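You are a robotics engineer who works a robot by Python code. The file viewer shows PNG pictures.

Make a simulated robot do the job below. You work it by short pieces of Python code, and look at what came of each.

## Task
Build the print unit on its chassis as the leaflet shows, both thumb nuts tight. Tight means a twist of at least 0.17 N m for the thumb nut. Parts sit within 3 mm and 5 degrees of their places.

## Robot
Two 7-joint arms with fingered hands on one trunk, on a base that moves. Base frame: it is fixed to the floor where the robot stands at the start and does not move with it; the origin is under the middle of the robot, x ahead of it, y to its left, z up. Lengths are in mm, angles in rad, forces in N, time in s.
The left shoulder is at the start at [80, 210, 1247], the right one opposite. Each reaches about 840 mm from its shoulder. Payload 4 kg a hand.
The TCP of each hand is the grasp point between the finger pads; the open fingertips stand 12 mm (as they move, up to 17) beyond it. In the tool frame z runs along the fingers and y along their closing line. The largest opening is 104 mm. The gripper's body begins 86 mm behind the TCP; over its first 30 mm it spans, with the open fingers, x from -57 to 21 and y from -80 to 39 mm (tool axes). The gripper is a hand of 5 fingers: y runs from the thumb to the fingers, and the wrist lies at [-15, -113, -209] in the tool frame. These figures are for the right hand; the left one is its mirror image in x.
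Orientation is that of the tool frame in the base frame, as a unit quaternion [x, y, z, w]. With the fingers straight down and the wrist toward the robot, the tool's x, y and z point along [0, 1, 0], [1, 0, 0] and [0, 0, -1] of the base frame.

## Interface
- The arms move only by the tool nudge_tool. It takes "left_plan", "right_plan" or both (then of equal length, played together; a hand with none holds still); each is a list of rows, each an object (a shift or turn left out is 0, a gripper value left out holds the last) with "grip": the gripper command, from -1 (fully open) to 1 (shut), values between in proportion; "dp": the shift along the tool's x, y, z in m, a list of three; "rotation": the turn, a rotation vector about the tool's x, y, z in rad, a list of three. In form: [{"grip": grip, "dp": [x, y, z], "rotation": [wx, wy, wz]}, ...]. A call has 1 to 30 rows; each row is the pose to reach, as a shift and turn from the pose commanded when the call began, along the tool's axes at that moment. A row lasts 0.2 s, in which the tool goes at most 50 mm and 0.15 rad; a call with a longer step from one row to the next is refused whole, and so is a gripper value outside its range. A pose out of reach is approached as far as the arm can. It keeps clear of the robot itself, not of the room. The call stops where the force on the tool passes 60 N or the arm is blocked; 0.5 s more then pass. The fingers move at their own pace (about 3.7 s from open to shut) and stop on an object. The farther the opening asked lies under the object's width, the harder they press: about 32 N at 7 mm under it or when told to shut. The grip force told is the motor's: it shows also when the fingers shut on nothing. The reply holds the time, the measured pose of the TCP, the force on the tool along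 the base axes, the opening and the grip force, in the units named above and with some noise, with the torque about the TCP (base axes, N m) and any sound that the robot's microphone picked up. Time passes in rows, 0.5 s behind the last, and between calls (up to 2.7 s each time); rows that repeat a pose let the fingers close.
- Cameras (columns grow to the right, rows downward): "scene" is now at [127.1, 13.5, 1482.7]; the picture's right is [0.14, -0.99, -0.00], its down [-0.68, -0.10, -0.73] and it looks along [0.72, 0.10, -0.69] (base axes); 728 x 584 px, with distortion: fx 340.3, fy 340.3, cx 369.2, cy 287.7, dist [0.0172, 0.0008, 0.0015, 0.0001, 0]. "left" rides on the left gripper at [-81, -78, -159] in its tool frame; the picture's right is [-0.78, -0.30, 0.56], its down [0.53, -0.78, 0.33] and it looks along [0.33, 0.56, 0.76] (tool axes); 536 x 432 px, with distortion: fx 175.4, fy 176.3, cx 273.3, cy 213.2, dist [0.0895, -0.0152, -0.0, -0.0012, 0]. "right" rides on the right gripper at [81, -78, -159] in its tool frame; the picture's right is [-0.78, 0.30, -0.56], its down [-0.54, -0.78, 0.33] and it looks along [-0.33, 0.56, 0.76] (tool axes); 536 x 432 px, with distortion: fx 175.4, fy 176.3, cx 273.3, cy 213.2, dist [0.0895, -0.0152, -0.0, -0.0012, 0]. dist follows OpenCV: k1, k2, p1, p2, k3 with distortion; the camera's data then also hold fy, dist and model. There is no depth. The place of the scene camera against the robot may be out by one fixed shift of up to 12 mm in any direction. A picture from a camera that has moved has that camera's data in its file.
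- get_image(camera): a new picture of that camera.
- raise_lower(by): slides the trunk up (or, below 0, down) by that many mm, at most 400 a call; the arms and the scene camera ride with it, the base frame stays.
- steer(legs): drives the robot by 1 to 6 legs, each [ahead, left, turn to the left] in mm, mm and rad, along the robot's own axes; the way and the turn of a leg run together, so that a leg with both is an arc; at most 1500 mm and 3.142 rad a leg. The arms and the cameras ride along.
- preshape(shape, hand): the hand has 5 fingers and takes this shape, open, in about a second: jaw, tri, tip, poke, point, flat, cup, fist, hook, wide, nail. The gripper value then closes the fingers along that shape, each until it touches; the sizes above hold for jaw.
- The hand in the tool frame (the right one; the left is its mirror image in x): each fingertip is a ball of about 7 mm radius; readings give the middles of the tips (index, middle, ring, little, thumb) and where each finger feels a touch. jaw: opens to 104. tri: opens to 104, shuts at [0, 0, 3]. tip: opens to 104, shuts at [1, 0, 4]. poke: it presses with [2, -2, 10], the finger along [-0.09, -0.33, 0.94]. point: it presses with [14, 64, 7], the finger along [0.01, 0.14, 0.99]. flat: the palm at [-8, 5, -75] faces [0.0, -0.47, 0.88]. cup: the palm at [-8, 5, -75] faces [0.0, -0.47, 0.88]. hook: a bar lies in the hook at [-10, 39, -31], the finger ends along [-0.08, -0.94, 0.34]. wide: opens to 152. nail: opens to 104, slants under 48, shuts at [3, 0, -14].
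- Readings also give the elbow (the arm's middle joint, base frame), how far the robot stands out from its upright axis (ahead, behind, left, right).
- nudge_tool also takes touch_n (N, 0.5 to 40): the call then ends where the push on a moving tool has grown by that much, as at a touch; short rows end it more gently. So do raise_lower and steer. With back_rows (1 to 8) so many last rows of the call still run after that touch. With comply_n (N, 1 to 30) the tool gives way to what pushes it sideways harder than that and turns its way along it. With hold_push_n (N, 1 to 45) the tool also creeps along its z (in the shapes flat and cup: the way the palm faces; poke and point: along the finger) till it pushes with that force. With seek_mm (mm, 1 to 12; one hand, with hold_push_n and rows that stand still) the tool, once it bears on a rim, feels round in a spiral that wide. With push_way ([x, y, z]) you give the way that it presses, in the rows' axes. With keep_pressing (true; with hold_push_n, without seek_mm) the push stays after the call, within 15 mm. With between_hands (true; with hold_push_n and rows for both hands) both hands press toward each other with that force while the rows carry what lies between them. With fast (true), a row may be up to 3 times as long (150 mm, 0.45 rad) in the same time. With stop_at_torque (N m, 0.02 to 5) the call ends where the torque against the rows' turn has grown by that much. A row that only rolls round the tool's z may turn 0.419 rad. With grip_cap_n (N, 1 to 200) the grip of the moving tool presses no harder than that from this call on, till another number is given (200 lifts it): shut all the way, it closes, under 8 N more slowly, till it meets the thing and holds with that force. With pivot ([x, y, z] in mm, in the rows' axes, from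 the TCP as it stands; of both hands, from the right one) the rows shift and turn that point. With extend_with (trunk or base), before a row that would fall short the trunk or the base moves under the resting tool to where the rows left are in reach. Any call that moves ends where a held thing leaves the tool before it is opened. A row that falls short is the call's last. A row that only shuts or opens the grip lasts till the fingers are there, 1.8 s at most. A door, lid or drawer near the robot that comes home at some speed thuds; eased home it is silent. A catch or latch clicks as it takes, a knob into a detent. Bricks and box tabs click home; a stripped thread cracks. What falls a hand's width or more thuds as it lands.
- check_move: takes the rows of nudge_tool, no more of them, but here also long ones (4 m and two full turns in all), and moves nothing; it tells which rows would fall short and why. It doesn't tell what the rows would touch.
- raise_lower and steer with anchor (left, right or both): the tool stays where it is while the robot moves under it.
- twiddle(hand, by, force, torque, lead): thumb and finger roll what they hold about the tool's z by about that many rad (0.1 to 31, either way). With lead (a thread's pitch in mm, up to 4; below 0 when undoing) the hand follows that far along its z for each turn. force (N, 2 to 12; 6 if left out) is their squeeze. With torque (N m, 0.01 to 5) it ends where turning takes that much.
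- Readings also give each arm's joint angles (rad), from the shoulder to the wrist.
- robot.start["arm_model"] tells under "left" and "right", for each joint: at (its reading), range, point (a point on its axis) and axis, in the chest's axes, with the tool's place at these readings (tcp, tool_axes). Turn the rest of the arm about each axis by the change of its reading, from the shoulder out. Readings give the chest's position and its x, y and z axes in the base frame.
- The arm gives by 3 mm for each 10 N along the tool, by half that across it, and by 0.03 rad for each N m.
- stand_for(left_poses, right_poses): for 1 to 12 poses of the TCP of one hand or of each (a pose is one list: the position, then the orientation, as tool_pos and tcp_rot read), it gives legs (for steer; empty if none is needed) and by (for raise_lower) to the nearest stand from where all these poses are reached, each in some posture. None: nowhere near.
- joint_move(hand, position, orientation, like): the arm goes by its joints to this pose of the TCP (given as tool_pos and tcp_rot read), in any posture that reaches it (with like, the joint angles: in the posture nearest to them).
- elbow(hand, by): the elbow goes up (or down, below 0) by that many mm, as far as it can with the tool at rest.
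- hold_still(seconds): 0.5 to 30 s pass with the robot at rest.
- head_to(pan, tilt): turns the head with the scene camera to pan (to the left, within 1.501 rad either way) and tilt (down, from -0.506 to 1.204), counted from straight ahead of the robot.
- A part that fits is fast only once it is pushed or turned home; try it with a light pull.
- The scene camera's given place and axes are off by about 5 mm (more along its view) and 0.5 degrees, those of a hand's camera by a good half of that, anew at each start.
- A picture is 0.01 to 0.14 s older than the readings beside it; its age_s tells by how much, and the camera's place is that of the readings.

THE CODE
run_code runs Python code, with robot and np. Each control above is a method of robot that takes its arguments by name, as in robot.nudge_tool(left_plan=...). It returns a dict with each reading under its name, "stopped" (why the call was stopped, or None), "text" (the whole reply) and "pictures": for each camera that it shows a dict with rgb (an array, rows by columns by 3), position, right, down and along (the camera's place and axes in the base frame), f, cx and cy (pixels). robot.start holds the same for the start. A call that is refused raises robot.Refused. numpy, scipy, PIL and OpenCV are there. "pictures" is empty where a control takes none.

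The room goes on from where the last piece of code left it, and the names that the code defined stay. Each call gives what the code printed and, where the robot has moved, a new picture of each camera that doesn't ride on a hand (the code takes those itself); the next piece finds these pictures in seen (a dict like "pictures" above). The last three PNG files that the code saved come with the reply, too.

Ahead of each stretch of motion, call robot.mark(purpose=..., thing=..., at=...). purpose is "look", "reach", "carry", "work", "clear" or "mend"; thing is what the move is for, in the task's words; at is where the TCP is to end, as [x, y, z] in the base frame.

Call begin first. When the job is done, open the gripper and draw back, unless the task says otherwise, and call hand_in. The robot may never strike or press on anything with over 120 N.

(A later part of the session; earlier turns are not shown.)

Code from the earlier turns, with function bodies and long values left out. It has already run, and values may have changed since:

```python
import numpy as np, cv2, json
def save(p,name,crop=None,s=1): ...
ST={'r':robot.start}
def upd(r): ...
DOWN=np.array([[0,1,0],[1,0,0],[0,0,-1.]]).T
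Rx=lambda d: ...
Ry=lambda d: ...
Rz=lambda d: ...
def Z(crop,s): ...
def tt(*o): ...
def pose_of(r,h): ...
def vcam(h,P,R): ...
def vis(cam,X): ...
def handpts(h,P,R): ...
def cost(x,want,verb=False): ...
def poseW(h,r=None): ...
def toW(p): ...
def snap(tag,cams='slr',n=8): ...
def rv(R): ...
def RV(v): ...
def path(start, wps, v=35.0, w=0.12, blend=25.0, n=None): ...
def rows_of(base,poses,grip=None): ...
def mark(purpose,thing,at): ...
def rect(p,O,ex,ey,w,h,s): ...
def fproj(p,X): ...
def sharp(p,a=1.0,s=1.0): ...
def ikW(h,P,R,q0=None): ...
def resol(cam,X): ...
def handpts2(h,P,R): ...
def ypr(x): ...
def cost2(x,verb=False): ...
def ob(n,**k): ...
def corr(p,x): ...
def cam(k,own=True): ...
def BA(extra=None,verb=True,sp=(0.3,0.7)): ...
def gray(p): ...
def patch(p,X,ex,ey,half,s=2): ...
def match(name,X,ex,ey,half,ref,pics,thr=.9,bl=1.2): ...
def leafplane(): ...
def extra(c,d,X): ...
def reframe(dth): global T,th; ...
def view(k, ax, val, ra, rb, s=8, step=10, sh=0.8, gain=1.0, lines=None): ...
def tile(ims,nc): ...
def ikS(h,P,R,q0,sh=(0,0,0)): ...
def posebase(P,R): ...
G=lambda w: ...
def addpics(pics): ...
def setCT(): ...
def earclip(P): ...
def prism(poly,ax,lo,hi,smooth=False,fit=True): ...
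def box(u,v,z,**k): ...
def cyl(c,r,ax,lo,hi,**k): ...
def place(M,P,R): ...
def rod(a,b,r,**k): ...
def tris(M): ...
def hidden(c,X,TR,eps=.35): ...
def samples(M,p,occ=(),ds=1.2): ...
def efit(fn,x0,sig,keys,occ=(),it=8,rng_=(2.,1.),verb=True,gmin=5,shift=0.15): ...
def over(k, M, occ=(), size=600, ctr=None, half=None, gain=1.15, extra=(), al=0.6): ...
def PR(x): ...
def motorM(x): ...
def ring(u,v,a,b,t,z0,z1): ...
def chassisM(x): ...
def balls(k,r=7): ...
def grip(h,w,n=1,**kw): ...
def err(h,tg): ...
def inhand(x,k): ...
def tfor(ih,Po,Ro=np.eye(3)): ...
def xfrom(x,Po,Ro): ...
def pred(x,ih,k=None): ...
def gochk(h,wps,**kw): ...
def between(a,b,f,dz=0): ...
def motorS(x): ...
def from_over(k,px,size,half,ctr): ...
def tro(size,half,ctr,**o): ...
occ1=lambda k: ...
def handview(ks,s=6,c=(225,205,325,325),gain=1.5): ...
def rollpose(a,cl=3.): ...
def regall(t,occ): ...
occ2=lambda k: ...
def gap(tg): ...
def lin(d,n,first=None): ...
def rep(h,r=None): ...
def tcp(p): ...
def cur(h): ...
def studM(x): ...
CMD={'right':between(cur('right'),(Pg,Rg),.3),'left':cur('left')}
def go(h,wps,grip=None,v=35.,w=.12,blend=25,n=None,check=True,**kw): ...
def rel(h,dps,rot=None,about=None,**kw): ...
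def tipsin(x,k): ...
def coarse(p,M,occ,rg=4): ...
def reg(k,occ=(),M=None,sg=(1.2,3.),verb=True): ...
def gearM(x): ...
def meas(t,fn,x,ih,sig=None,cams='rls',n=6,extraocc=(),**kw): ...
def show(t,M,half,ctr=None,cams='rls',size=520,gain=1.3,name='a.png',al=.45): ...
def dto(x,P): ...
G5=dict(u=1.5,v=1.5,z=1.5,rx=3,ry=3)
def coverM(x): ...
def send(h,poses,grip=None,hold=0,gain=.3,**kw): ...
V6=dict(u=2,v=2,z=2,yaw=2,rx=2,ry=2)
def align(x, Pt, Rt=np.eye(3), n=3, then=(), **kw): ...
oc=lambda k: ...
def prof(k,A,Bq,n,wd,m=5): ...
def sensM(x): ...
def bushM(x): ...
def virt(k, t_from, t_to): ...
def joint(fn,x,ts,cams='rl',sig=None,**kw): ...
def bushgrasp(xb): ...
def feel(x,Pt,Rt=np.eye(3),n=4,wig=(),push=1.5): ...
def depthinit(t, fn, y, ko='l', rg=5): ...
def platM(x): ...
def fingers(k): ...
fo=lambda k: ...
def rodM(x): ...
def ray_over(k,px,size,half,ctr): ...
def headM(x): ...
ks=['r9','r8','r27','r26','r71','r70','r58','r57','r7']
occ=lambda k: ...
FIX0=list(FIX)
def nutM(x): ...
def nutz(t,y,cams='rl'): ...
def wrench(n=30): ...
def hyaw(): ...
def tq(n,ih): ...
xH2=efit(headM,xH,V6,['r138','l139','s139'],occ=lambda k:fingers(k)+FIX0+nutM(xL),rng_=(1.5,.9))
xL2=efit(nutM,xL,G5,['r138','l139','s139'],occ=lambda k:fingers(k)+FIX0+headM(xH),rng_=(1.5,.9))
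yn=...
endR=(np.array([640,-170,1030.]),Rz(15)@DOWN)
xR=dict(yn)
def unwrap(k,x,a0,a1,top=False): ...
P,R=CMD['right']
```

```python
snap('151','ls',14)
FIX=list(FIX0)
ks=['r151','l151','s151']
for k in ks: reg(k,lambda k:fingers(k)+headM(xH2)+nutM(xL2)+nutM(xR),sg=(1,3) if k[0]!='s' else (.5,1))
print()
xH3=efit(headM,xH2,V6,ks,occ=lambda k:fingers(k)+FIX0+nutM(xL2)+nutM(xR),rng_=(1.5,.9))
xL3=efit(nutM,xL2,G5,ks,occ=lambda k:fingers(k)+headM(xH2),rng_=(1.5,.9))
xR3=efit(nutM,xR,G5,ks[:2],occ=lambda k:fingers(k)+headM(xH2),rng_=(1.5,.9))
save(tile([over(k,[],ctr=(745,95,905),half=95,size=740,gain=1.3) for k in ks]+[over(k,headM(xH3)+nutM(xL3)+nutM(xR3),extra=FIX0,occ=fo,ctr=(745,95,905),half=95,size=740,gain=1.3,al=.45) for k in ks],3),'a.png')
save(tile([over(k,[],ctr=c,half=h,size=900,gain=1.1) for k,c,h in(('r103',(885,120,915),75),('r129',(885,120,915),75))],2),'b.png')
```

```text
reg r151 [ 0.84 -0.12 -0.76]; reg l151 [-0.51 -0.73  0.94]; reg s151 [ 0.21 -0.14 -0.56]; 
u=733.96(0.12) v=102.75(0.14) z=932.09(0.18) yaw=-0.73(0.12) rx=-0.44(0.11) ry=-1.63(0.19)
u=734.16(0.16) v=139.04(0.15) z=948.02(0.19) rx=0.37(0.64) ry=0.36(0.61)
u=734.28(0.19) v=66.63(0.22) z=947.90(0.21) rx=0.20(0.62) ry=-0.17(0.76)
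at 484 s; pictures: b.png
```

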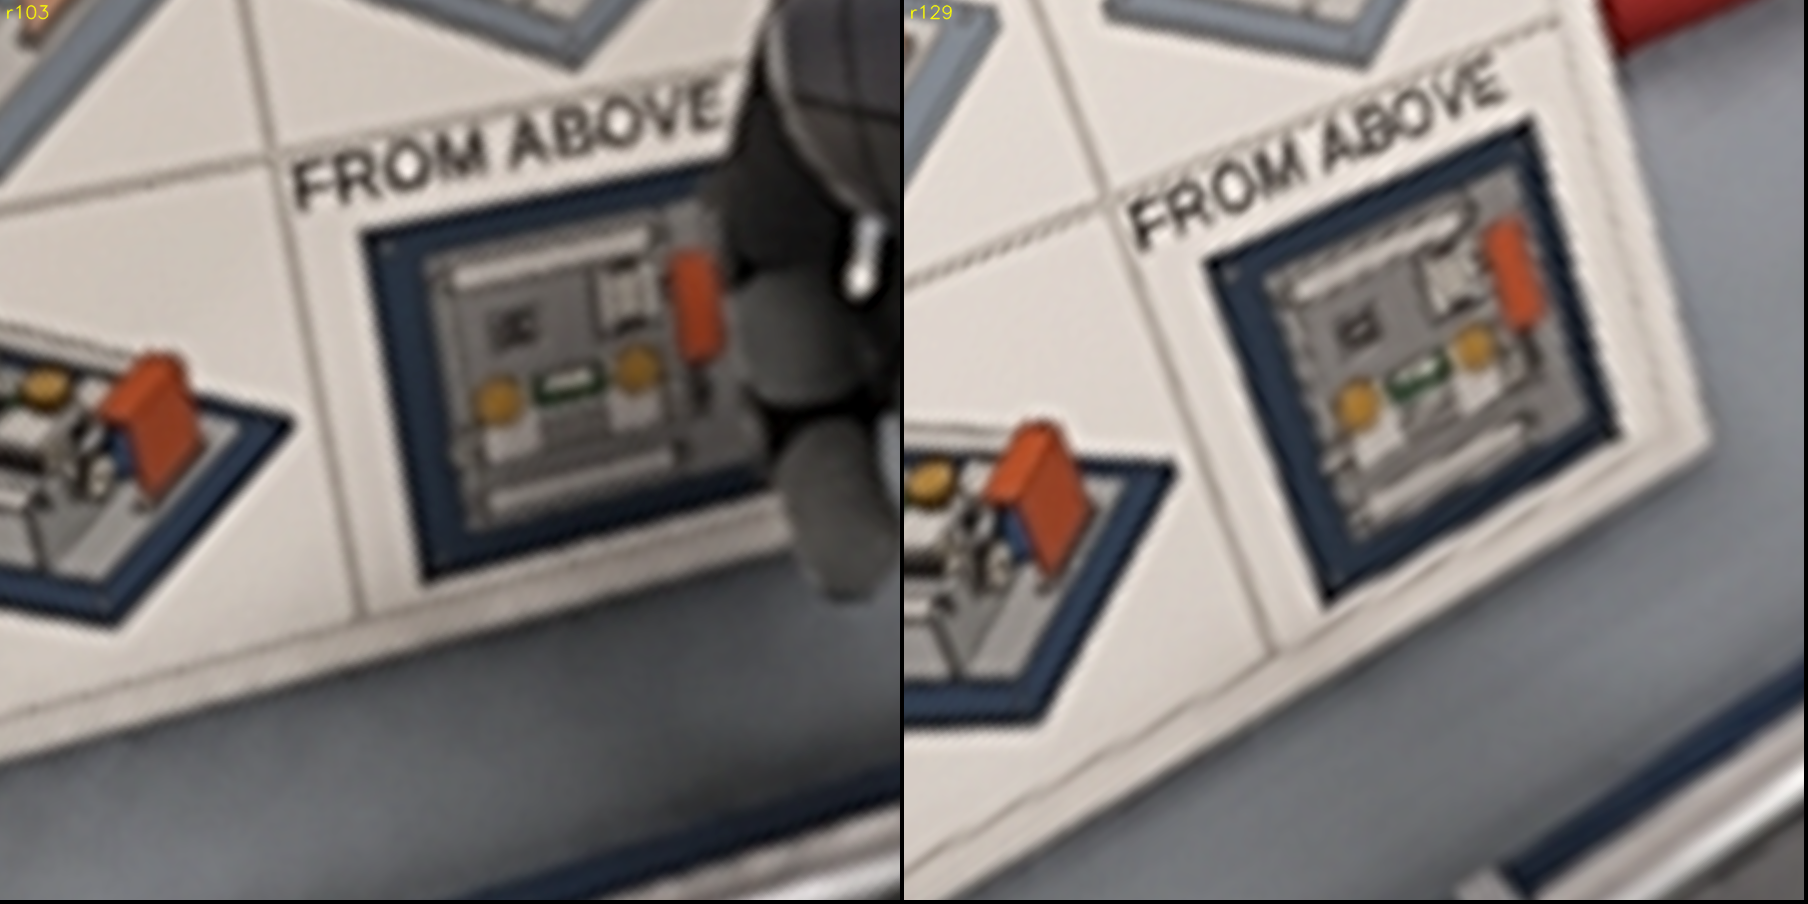

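View /workdir/runs/start0/a.png

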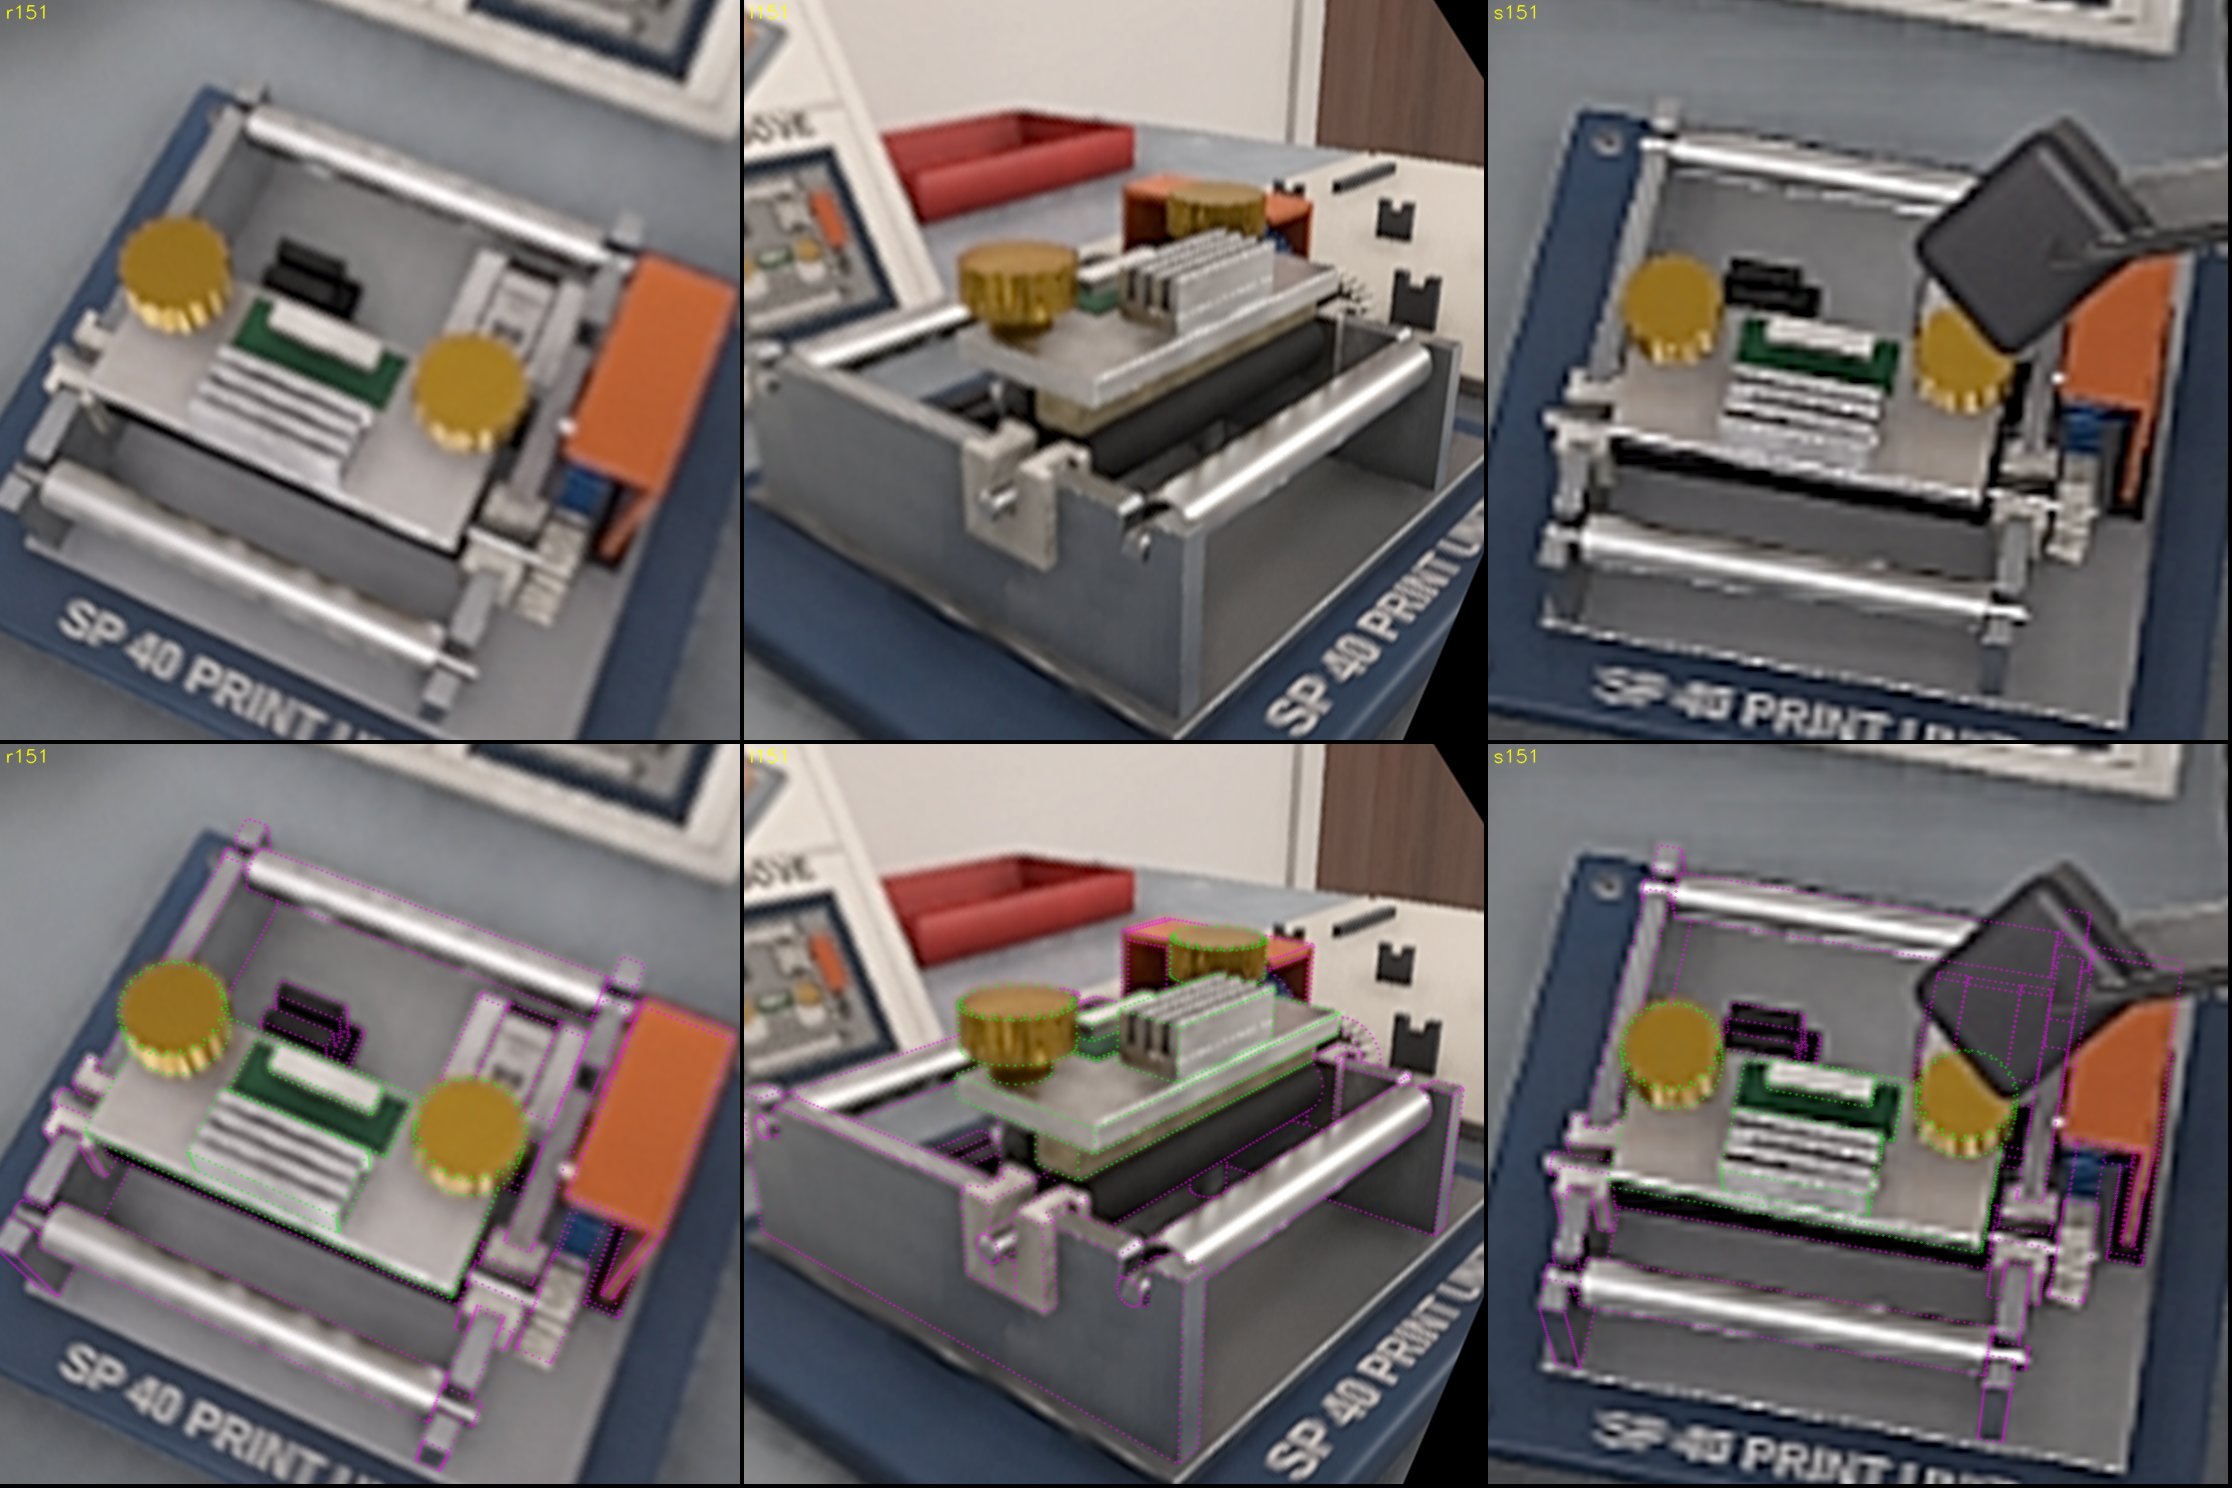

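```python
save(tile([over(k,[],extra=FIX0,occ=lambda k:headM(xH3)+nutM(xR3),ctr=(730,38,912),half=34,size=800,gain=1.4,al=.35) for k in ['r151','s151']],2),'c.png')
CMD['left']=cur('left');Pl,Rl=CMD['left'];print(Pl,Rl)
endR=(np.array([720,-230,1020.]),Rz(8)@Ry(-12)@DOWN);endL=(Pl+[-95,55,75],Rl)
pr=path(CMD['right'],[endR],n=10);pl=path(CMD['left'],[endL],n=10)
print(robot.check_move(right_plan=rows_of(CMD['right'],pr),left_plan=rows_of(CMD['left'],pl))['text'])
```

```text
[764.423 265.436 934.55 ] [[ 0.593  0.622  0.511]
 [ 0.795 -0.552 -0.25 ]
 [ 0.127  0.555 -0.822]]
every row is in reach
left fingertips at the last pose, as now bent (base frame): [[590.0, 476.0, 1040.0], [597.0, 492.0, 1042.0], [601.0, 508.0, 1048.0], [593.0, 524.0, 1064.0], [503.0, 522.0, 976.0]]
right fingertips at the last pose, as now bent (base frame): [[781.0, 5.0, 1021.0], [746.0, -21.0, 1064.0], [748.0, -38.0, 1072.0], [750.0, -49.0, 1078.0], [728.0, -20.0, 1010.0]]
at 484 s; pictures: scene, c.png
```

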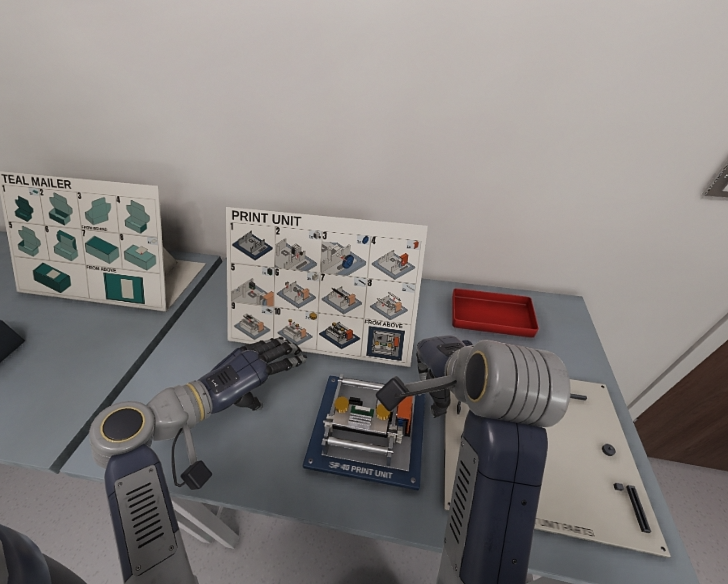

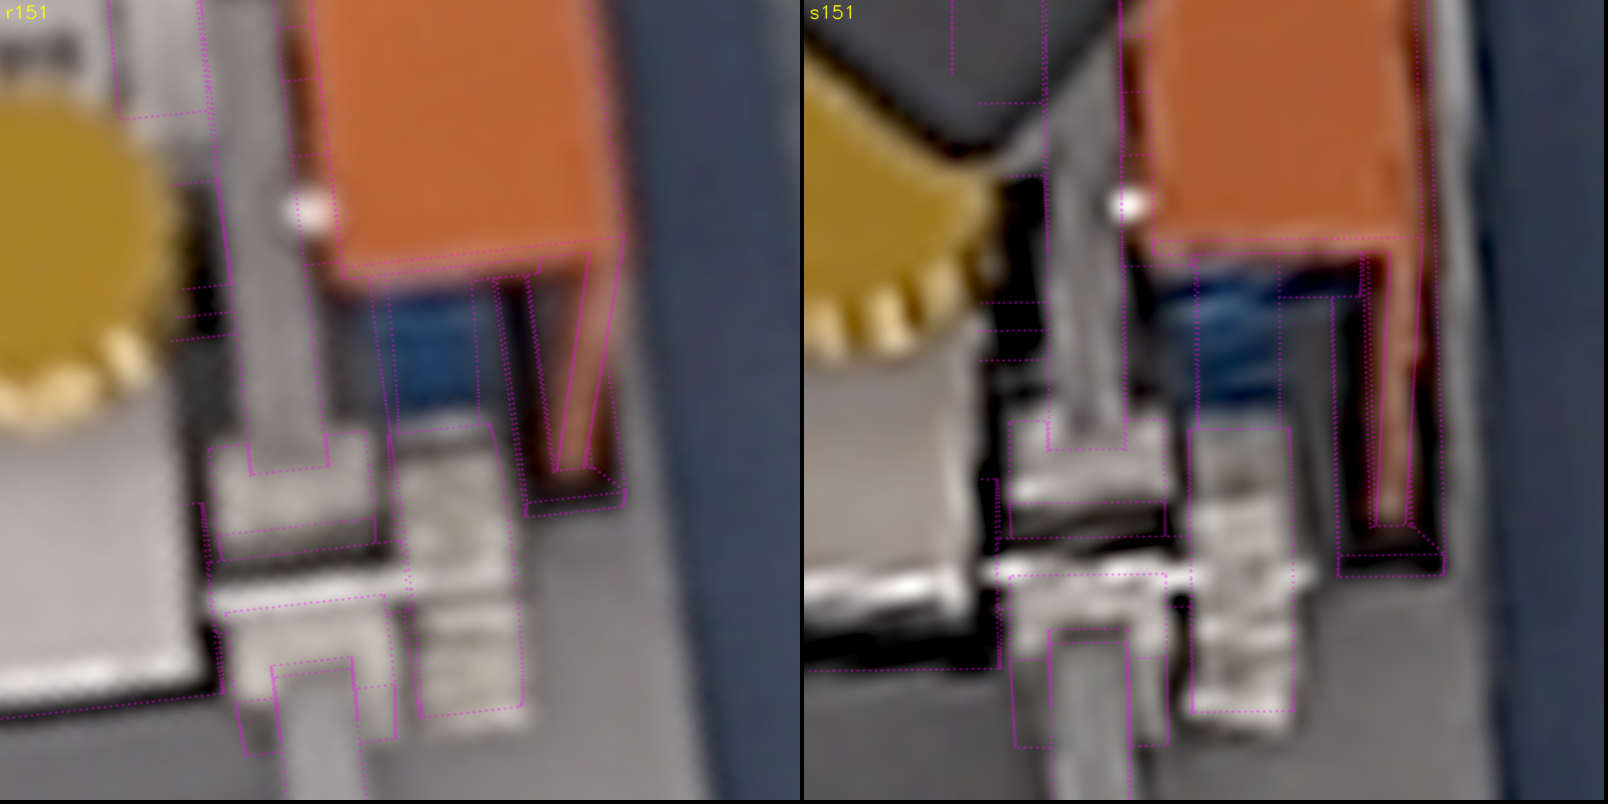

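```python
mark('clear','print unit',endR[0])
r=upd(robot.nudge_tool(right_plan=rows_of(CMD['right'],pr,-1.0),left_plan=rows_of(CMD['left'],pl)));rep('right');rep('left')
snap('152','s',14)
reg('s152',headM(xH3)+nutM(xL3)+nutM(xR3),sg=(.5,1))
save(tile([over('s152',[],ctr=(745,95,905),half=100,size=800,gain=1.2),over('s152',headM(xH3)+nutM(xL3)+nutM(xR3),extra=FIX0,ctr=(745,95,905),half=100,size=800,gain=1.2,al=.4)],2),'c.png')
```

```text
right t 487.2 P [ 718.1 -229.6 1019.5] F [-0.1 -0.1 -0.1]  M [-0.01  0.    0.  ] w 98.5 gf 0.0 Fl 1.3
left t 487.2 P [ 668.9  318.9 1010. ] F [ 0.2 -1.2  0. ]  M [-0.02 -0.01  0.  ] w 103.6 gf 0.0 Fl 1.3
reg s152 [ 0.17 -0.24 -0.42];
at 487 s; pictures: scene, c.png
```

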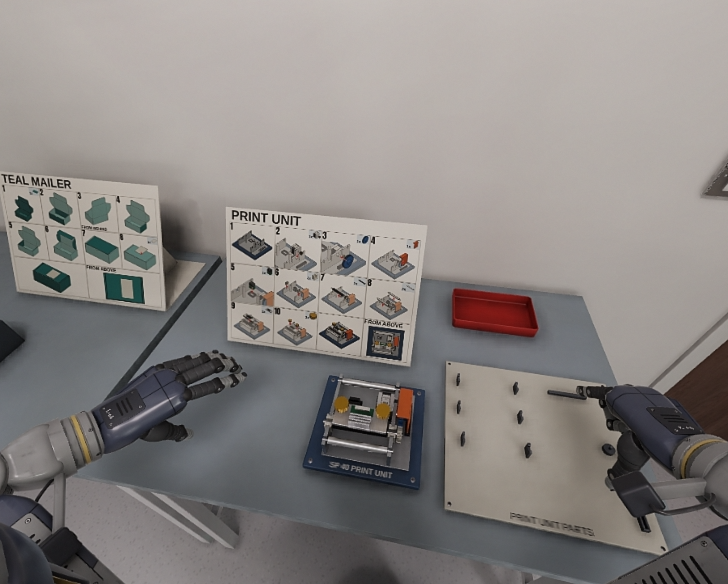

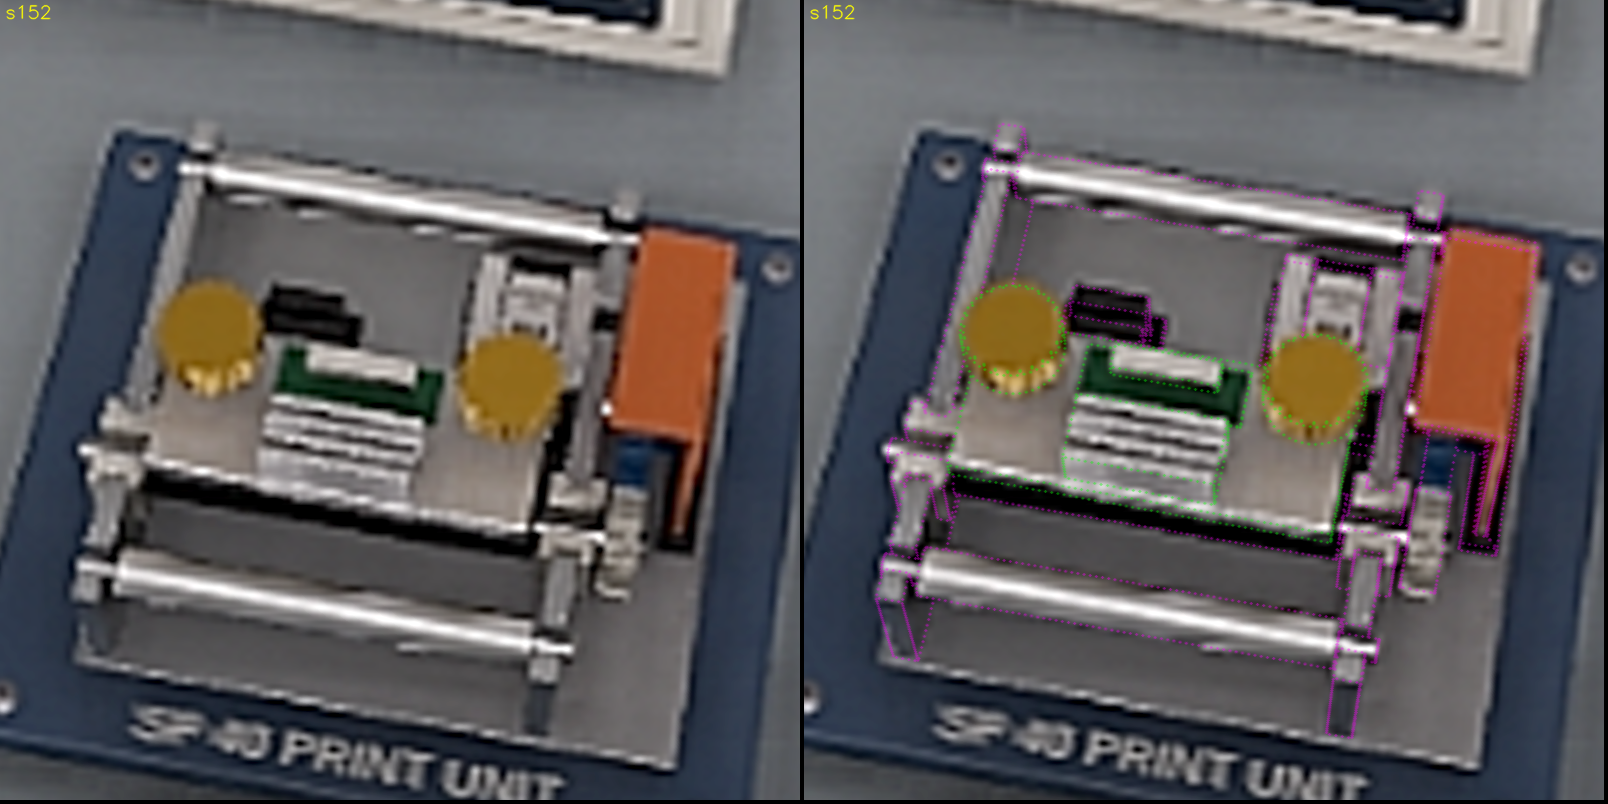

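Request:
hand_in()

```text
Handed in.
```

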